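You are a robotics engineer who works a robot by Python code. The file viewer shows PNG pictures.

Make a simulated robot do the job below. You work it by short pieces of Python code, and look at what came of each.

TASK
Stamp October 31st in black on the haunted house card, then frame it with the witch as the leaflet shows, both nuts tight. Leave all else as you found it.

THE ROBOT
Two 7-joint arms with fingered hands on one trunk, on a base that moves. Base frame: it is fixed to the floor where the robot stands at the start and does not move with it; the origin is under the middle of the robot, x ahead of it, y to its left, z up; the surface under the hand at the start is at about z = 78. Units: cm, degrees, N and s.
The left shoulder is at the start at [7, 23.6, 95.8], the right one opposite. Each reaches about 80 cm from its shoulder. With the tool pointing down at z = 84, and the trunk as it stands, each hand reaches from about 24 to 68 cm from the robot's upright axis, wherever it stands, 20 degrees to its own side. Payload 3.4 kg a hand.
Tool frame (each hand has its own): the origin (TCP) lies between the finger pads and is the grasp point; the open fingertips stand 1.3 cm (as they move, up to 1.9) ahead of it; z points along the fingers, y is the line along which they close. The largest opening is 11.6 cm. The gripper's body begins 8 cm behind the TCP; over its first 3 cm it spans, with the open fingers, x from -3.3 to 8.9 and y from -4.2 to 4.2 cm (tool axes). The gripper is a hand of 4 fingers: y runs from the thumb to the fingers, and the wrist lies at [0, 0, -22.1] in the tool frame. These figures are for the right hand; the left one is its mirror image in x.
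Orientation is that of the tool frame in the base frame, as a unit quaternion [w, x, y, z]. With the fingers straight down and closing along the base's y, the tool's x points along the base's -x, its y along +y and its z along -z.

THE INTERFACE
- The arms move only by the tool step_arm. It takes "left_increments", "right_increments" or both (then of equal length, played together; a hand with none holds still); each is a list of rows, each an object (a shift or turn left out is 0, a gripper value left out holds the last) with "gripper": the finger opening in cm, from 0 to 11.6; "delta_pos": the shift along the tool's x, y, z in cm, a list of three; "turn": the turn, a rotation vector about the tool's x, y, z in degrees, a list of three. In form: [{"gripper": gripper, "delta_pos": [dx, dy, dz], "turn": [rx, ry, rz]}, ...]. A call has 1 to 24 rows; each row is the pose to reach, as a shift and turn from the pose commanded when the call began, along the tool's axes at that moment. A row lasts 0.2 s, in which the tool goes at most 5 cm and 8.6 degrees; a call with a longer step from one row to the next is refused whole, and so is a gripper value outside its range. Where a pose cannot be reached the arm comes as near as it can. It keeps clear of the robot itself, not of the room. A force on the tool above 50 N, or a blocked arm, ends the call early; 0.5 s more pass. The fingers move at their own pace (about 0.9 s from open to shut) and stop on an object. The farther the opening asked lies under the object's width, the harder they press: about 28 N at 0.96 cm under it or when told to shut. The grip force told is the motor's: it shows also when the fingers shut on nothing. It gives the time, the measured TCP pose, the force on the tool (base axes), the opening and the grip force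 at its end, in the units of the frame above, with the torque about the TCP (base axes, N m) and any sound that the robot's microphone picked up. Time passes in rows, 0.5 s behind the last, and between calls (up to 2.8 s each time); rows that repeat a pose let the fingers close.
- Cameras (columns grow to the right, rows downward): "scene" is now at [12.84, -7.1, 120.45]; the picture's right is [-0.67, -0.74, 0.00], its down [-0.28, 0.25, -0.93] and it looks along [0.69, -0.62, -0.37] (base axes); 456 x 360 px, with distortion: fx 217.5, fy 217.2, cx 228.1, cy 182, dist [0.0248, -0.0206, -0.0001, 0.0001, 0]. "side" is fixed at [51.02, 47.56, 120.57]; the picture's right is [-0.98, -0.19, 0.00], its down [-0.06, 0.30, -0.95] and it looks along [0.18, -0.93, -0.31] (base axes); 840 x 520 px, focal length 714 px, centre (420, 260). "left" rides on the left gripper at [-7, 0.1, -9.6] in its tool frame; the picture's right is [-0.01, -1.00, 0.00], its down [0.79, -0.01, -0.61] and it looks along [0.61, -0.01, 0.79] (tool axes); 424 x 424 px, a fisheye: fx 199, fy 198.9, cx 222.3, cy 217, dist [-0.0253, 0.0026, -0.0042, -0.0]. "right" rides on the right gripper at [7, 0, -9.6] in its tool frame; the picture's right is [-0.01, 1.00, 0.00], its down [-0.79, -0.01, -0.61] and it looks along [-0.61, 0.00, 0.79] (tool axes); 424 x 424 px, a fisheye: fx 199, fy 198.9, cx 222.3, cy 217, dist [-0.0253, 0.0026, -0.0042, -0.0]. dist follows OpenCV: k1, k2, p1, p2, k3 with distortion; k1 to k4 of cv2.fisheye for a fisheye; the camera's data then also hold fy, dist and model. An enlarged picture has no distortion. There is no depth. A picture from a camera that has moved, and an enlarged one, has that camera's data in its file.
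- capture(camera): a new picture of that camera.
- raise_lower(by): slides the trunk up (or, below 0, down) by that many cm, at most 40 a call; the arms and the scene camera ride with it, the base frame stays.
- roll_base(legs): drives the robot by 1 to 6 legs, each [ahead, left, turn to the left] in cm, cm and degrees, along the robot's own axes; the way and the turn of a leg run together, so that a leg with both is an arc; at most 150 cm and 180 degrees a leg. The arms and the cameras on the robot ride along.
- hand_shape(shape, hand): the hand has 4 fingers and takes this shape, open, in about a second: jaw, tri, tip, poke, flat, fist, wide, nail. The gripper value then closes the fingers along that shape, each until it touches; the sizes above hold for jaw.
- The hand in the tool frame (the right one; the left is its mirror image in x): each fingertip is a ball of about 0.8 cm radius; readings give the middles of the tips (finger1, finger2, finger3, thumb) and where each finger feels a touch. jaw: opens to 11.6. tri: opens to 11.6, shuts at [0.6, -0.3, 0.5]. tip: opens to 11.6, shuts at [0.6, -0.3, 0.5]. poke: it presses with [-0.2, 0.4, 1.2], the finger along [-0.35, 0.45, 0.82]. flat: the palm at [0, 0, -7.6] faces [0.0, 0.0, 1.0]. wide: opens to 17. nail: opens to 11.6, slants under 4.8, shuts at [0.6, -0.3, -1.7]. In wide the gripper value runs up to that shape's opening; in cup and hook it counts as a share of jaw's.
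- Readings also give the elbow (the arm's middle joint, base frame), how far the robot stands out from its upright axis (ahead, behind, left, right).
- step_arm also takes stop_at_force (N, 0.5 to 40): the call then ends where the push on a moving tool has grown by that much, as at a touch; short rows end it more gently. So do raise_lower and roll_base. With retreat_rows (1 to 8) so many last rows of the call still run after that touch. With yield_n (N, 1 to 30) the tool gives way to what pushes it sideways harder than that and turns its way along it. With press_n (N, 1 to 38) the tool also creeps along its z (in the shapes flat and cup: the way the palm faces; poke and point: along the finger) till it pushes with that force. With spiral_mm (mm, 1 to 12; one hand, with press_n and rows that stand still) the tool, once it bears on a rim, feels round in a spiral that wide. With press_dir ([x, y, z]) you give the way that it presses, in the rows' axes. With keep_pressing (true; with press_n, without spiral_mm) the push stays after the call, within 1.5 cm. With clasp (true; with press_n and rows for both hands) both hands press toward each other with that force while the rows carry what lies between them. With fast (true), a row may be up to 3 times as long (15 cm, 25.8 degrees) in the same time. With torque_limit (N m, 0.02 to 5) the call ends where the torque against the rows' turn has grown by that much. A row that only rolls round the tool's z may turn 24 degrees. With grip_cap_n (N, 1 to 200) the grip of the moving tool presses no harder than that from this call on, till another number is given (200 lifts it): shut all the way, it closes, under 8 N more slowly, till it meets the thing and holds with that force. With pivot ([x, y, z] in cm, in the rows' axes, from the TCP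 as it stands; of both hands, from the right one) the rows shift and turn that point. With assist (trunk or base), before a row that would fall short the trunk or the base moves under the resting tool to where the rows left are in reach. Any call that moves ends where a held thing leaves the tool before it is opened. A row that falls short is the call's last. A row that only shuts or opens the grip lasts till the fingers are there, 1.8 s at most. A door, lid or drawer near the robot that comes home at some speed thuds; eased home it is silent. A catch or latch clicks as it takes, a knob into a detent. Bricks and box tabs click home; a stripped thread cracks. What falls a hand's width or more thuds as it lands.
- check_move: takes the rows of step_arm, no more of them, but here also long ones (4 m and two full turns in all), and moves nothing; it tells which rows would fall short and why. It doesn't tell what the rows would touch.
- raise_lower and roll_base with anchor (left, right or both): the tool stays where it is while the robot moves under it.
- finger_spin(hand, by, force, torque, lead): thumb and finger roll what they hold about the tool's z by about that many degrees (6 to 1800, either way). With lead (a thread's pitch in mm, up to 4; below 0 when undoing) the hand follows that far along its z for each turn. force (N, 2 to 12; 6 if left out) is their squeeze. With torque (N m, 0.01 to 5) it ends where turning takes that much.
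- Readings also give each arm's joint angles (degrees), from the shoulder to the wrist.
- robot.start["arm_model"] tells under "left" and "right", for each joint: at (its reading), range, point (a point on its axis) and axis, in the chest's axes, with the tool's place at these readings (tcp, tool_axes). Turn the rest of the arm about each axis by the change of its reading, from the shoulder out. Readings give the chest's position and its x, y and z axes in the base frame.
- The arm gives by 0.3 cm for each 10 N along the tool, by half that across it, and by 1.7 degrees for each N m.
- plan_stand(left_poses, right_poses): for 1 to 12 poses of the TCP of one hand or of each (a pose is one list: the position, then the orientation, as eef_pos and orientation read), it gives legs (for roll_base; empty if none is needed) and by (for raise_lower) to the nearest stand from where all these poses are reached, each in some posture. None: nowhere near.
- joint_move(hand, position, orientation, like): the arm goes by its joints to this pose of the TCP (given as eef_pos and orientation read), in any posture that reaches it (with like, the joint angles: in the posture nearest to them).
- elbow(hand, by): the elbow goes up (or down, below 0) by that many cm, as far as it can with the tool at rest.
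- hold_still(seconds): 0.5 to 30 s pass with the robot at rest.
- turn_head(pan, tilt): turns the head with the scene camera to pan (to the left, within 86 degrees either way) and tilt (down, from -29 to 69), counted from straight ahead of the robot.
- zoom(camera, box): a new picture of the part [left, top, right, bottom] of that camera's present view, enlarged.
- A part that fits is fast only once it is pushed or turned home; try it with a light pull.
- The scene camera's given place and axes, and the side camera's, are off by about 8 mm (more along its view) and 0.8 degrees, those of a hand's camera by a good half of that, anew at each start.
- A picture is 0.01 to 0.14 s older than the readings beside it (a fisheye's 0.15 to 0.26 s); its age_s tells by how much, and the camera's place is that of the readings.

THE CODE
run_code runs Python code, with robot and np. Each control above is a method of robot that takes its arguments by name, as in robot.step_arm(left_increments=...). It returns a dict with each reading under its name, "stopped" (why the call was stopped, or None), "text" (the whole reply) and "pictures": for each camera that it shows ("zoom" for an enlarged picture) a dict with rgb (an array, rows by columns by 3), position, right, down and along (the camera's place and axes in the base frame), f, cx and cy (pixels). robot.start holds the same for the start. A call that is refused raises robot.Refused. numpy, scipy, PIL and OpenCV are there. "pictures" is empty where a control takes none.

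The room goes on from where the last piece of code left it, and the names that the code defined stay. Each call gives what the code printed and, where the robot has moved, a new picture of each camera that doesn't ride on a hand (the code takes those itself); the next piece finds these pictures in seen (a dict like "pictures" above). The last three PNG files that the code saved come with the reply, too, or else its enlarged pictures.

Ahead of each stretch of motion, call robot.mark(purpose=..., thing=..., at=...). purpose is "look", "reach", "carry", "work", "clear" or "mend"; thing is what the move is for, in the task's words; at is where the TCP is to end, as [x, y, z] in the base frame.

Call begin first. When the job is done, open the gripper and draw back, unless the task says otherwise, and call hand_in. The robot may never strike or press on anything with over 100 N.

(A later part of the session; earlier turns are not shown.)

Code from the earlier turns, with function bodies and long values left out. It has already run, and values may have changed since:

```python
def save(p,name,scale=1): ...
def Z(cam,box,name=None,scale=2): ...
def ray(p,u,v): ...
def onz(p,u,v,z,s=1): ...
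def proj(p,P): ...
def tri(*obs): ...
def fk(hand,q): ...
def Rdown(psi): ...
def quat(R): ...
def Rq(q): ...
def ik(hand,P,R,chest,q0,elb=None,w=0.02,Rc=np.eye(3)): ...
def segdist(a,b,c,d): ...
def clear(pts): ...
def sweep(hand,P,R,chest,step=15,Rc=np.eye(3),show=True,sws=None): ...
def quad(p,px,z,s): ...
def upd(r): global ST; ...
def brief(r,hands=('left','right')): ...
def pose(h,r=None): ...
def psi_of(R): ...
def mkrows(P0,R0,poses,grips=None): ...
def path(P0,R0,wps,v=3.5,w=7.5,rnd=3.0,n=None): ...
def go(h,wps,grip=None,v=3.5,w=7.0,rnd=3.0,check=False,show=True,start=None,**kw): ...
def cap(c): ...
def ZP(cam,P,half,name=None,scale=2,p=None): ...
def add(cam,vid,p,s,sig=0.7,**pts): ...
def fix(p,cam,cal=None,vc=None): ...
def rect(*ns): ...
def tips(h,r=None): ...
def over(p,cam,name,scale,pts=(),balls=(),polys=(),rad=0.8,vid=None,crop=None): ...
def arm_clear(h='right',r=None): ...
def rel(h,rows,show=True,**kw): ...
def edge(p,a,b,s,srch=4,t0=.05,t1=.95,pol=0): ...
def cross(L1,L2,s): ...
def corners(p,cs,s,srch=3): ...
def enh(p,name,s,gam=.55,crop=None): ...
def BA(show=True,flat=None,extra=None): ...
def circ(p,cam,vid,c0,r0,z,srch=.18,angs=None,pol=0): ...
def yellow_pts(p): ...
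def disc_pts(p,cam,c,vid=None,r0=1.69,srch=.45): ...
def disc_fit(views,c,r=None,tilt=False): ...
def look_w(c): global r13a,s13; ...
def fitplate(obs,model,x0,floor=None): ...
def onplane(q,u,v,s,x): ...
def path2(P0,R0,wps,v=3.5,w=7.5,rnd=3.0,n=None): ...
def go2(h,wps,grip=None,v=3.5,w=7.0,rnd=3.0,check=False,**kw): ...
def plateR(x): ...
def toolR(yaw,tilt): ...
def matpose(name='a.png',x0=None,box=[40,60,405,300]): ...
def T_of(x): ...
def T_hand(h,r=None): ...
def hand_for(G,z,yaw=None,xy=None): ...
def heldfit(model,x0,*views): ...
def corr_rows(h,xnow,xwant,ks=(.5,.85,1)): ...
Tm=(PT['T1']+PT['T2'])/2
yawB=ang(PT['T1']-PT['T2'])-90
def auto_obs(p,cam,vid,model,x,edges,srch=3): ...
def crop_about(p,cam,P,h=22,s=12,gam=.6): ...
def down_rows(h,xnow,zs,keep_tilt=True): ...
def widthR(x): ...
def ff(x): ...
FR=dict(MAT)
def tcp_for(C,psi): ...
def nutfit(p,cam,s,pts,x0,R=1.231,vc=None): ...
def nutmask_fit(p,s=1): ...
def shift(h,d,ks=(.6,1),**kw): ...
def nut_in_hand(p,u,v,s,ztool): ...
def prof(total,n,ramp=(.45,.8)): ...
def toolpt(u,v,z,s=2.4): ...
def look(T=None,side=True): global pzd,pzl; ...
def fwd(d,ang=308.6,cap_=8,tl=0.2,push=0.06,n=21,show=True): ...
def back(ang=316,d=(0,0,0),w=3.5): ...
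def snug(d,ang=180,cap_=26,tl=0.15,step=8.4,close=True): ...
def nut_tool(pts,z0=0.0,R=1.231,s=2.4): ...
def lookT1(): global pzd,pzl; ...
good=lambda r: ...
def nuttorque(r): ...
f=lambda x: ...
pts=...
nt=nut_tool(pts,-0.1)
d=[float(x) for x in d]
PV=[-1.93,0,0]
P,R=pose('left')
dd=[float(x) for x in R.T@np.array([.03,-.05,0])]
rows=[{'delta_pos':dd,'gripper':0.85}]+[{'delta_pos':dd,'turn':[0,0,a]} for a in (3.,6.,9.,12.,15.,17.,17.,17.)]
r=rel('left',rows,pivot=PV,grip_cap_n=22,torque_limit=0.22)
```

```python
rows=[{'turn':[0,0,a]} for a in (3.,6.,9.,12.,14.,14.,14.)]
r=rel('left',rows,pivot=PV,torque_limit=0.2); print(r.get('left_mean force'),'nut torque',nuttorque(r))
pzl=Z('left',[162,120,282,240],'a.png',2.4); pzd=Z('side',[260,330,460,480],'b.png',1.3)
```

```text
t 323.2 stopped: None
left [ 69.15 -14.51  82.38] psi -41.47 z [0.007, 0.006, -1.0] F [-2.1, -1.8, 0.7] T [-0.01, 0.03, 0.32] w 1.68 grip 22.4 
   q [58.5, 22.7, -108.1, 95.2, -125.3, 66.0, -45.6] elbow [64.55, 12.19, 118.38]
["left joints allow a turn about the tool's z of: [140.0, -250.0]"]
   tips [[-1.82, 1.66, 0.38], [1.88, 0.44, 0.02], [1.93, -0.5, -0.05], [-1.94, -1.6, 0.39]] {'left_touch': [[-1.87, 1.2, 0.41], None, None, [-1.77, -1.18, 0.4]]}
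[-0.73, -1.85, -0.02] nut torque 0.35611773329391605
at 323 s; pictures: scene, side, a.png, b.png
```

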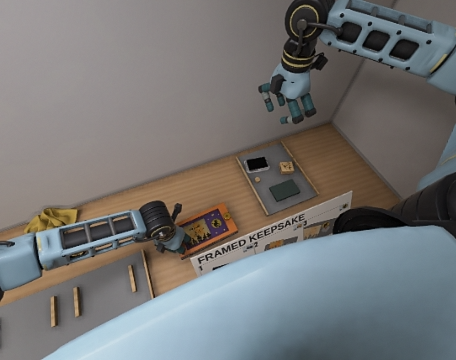

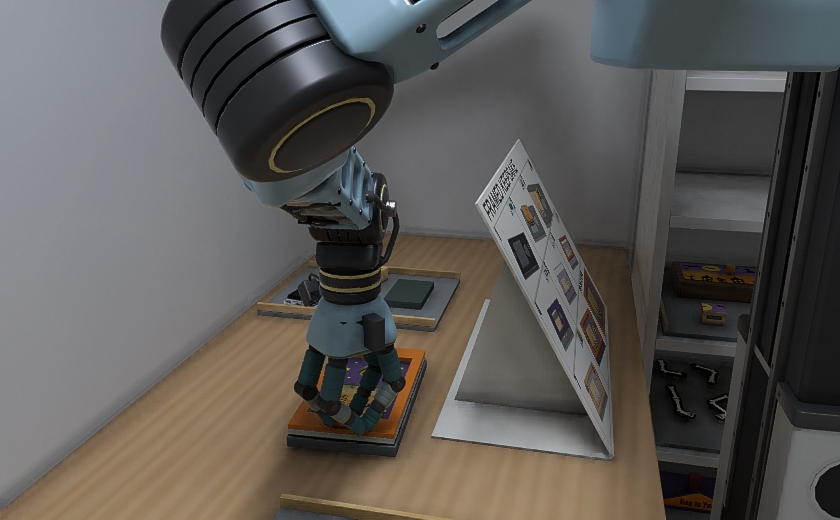

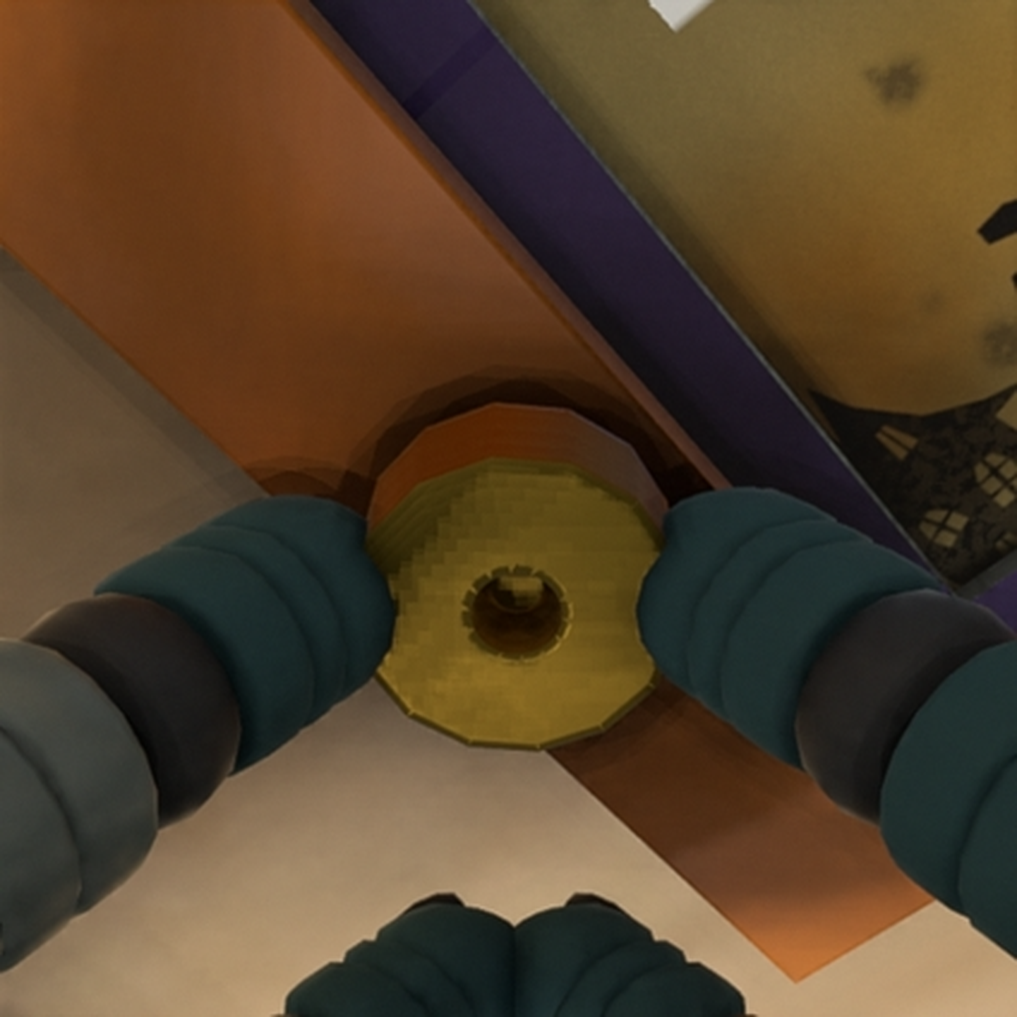

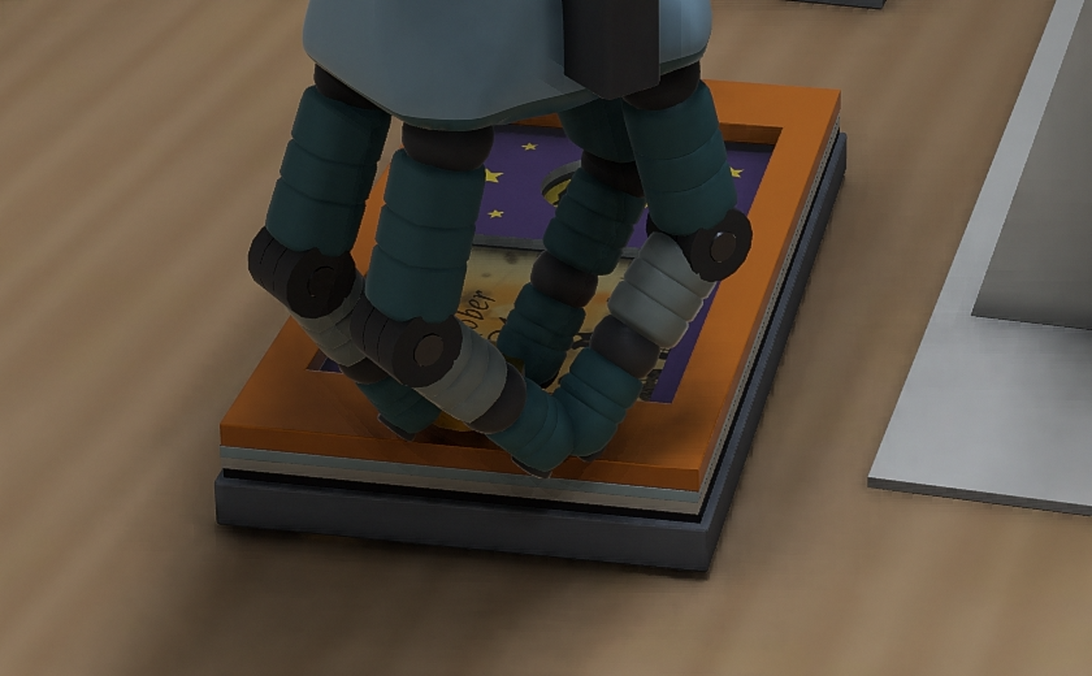

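```python
robot.mark(purpose='clear',thing='framed card',at=[66,6,98])
r=rel('left',[{'gripper':4.0}],show=False)
P0,R0=pose('left')
ps_=path2(P0,R0,[(P0+[0,0,7],R0),(np.array([66,6,98.]),R0)],3.8,8,3)
rowsL=mkrows(P0,R0,ps_,[None]*2+[11.6]*(len(ps_)-2))
t=robot.check_move(left_increments=rowsL)['text']; print(t)
if t.startswith('every row'):
    r=upd(robot.step_arm(left_increments=rowsL,right_increments=[{'gripper':11.6}]*len(rowsL))); brief(r)
pzs=ZP('scene',[71,-24,81.5],38,'a.png',2.5); pzd=Z('side',[260,320,460,470],'b.png',1.5)
pzt=Z('scene',[225,135,335,222],'c.png',2.5)
```

```text
every row is in reach
left fingertips at the last pose, as now bent (base frame): [[69.3, 6.8, 97.5], [66.5, 9.3, 97.6], [62.9, 5.3, 97.6], [65.5, 2.6, 97.6]]
t 326.9 stopped: None
left [66.18  6.09 97.86] psi -42.09 z [0.007, 0.002, -1.0] F [0.7, 0.1, 0.3] T [0.0, -0.01, 0.02] w 11.43 grip 0.2 
   q [74.8, 78.1, -104.3, 136.8, -114.7, 72.8, -68.5] elbow [50.44, 30.66, 130.28]
right [ 78.08 -52.02 113.26] psi 98.11 z [-0.001, -0.002, -1.0] F [0.1, 0.9, 0.6] T [0.02, 0.02, -0.02] w 11.56 grip 0.2 
   q [92.4, 73.2, -88.4, 111.6, -88.0, 93.3, 29.7] elbow [51.97, -68.39, 133.52]
["left joints allow a turn about the tool's z of: [100.0, -240.0]", "right joints allow a turn about the tool's z of: [140.0, -200.0]"]
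at 327 s; pictures: scene, side, a.png, b.png, c.png
```

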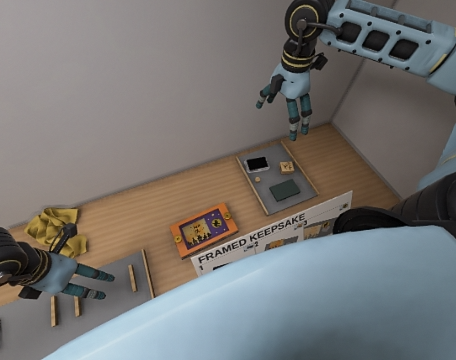

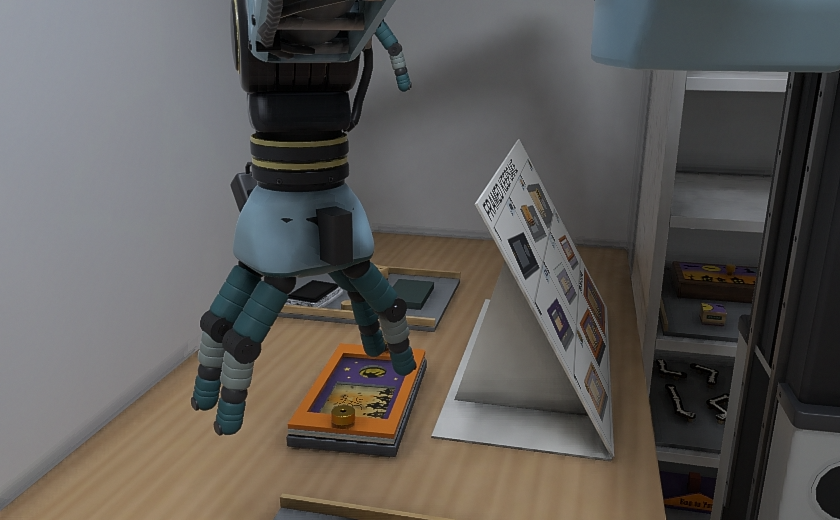

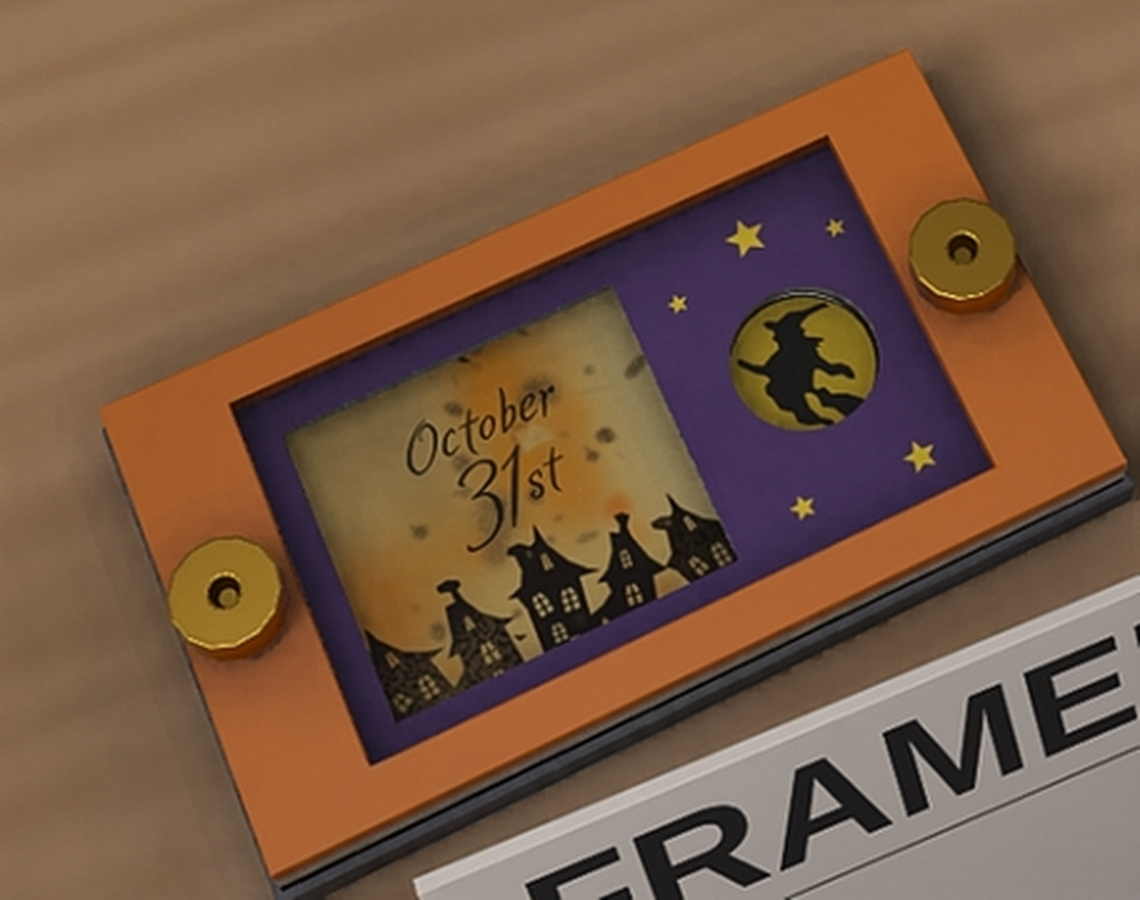

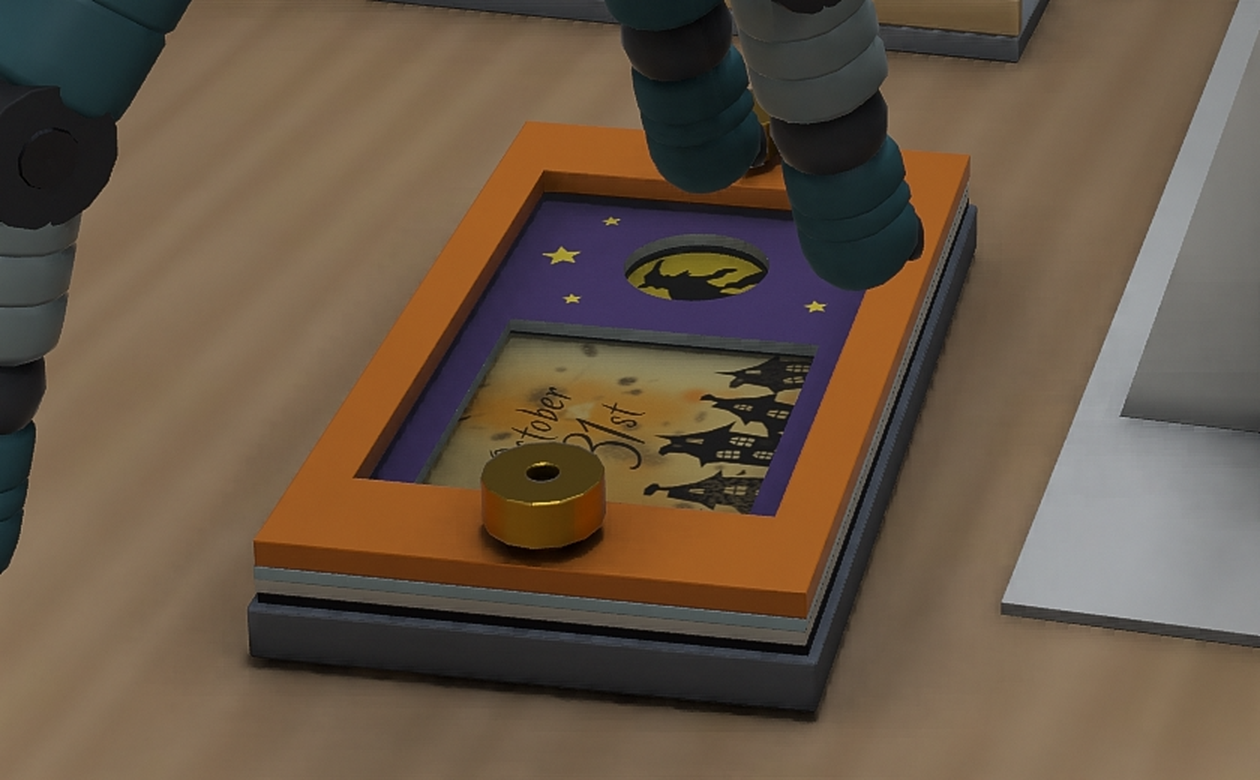

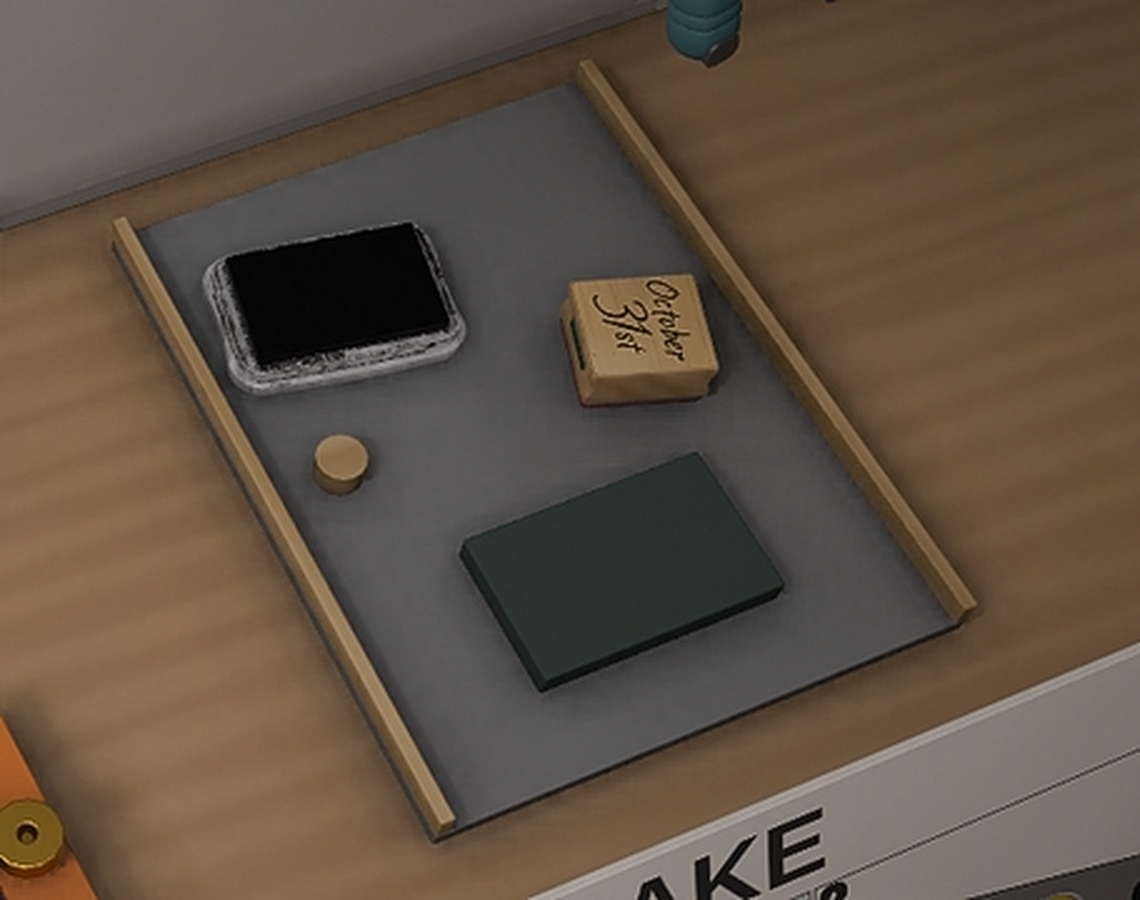

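```python
qc=fix(pzs,'scene'); qs=fix(pzd,'side')
V1=(pzs,'scene',None,2.5,dict(MB=(101,410),M1=(908,50),MD=(1126,465),MA=(273,880),IB=(230,403),I1=(828,136),ID=(995,466),IA=(369,766)))
V2=(pzd,'side',None,1.5,dict(MB=(254,541),MA=(808,592),M1=(527,122),MD=(970,155),IB=(355,477),IA=(776,516),I1=(545,170)))
xe=heldfit(FR,np.array([71,-24,80.76,0,0,2]),V1,V2)
print('shift',xe[:2]-Tm[:2],'turn',xe[5]-yawB)
print('near nut top',tri((qc,224,592,2.5),(qs,543,471,1.5)))
print('far nut top (on its axis)',onz(qc,962,249,xe[2]+1.5,2.5), xe[:3]-plateR(xe)@np.array([0,8.9,0]))
```

```text
[ 70.84 -24.66  80.76   0.02  -0.     0.93] rms 0.56 | hole1-stud [-1.9  -0.43 -0.95] hole2-stud [-0.39 -0.44 -0.95]
shift [-1.16 -0.42] turn 4.863010760634881
near nut top (array([ 70.7 , -15.73,  82.19]), [0.01, 0.01])
far nut top (on its axis) [ 71.01 -33.51  82.26] [ 70.98 -33.56  80.75]
at 327 s; pictures: none, as the robot has not moved
```

Request:
hand_in()

```text
Handed in.
```

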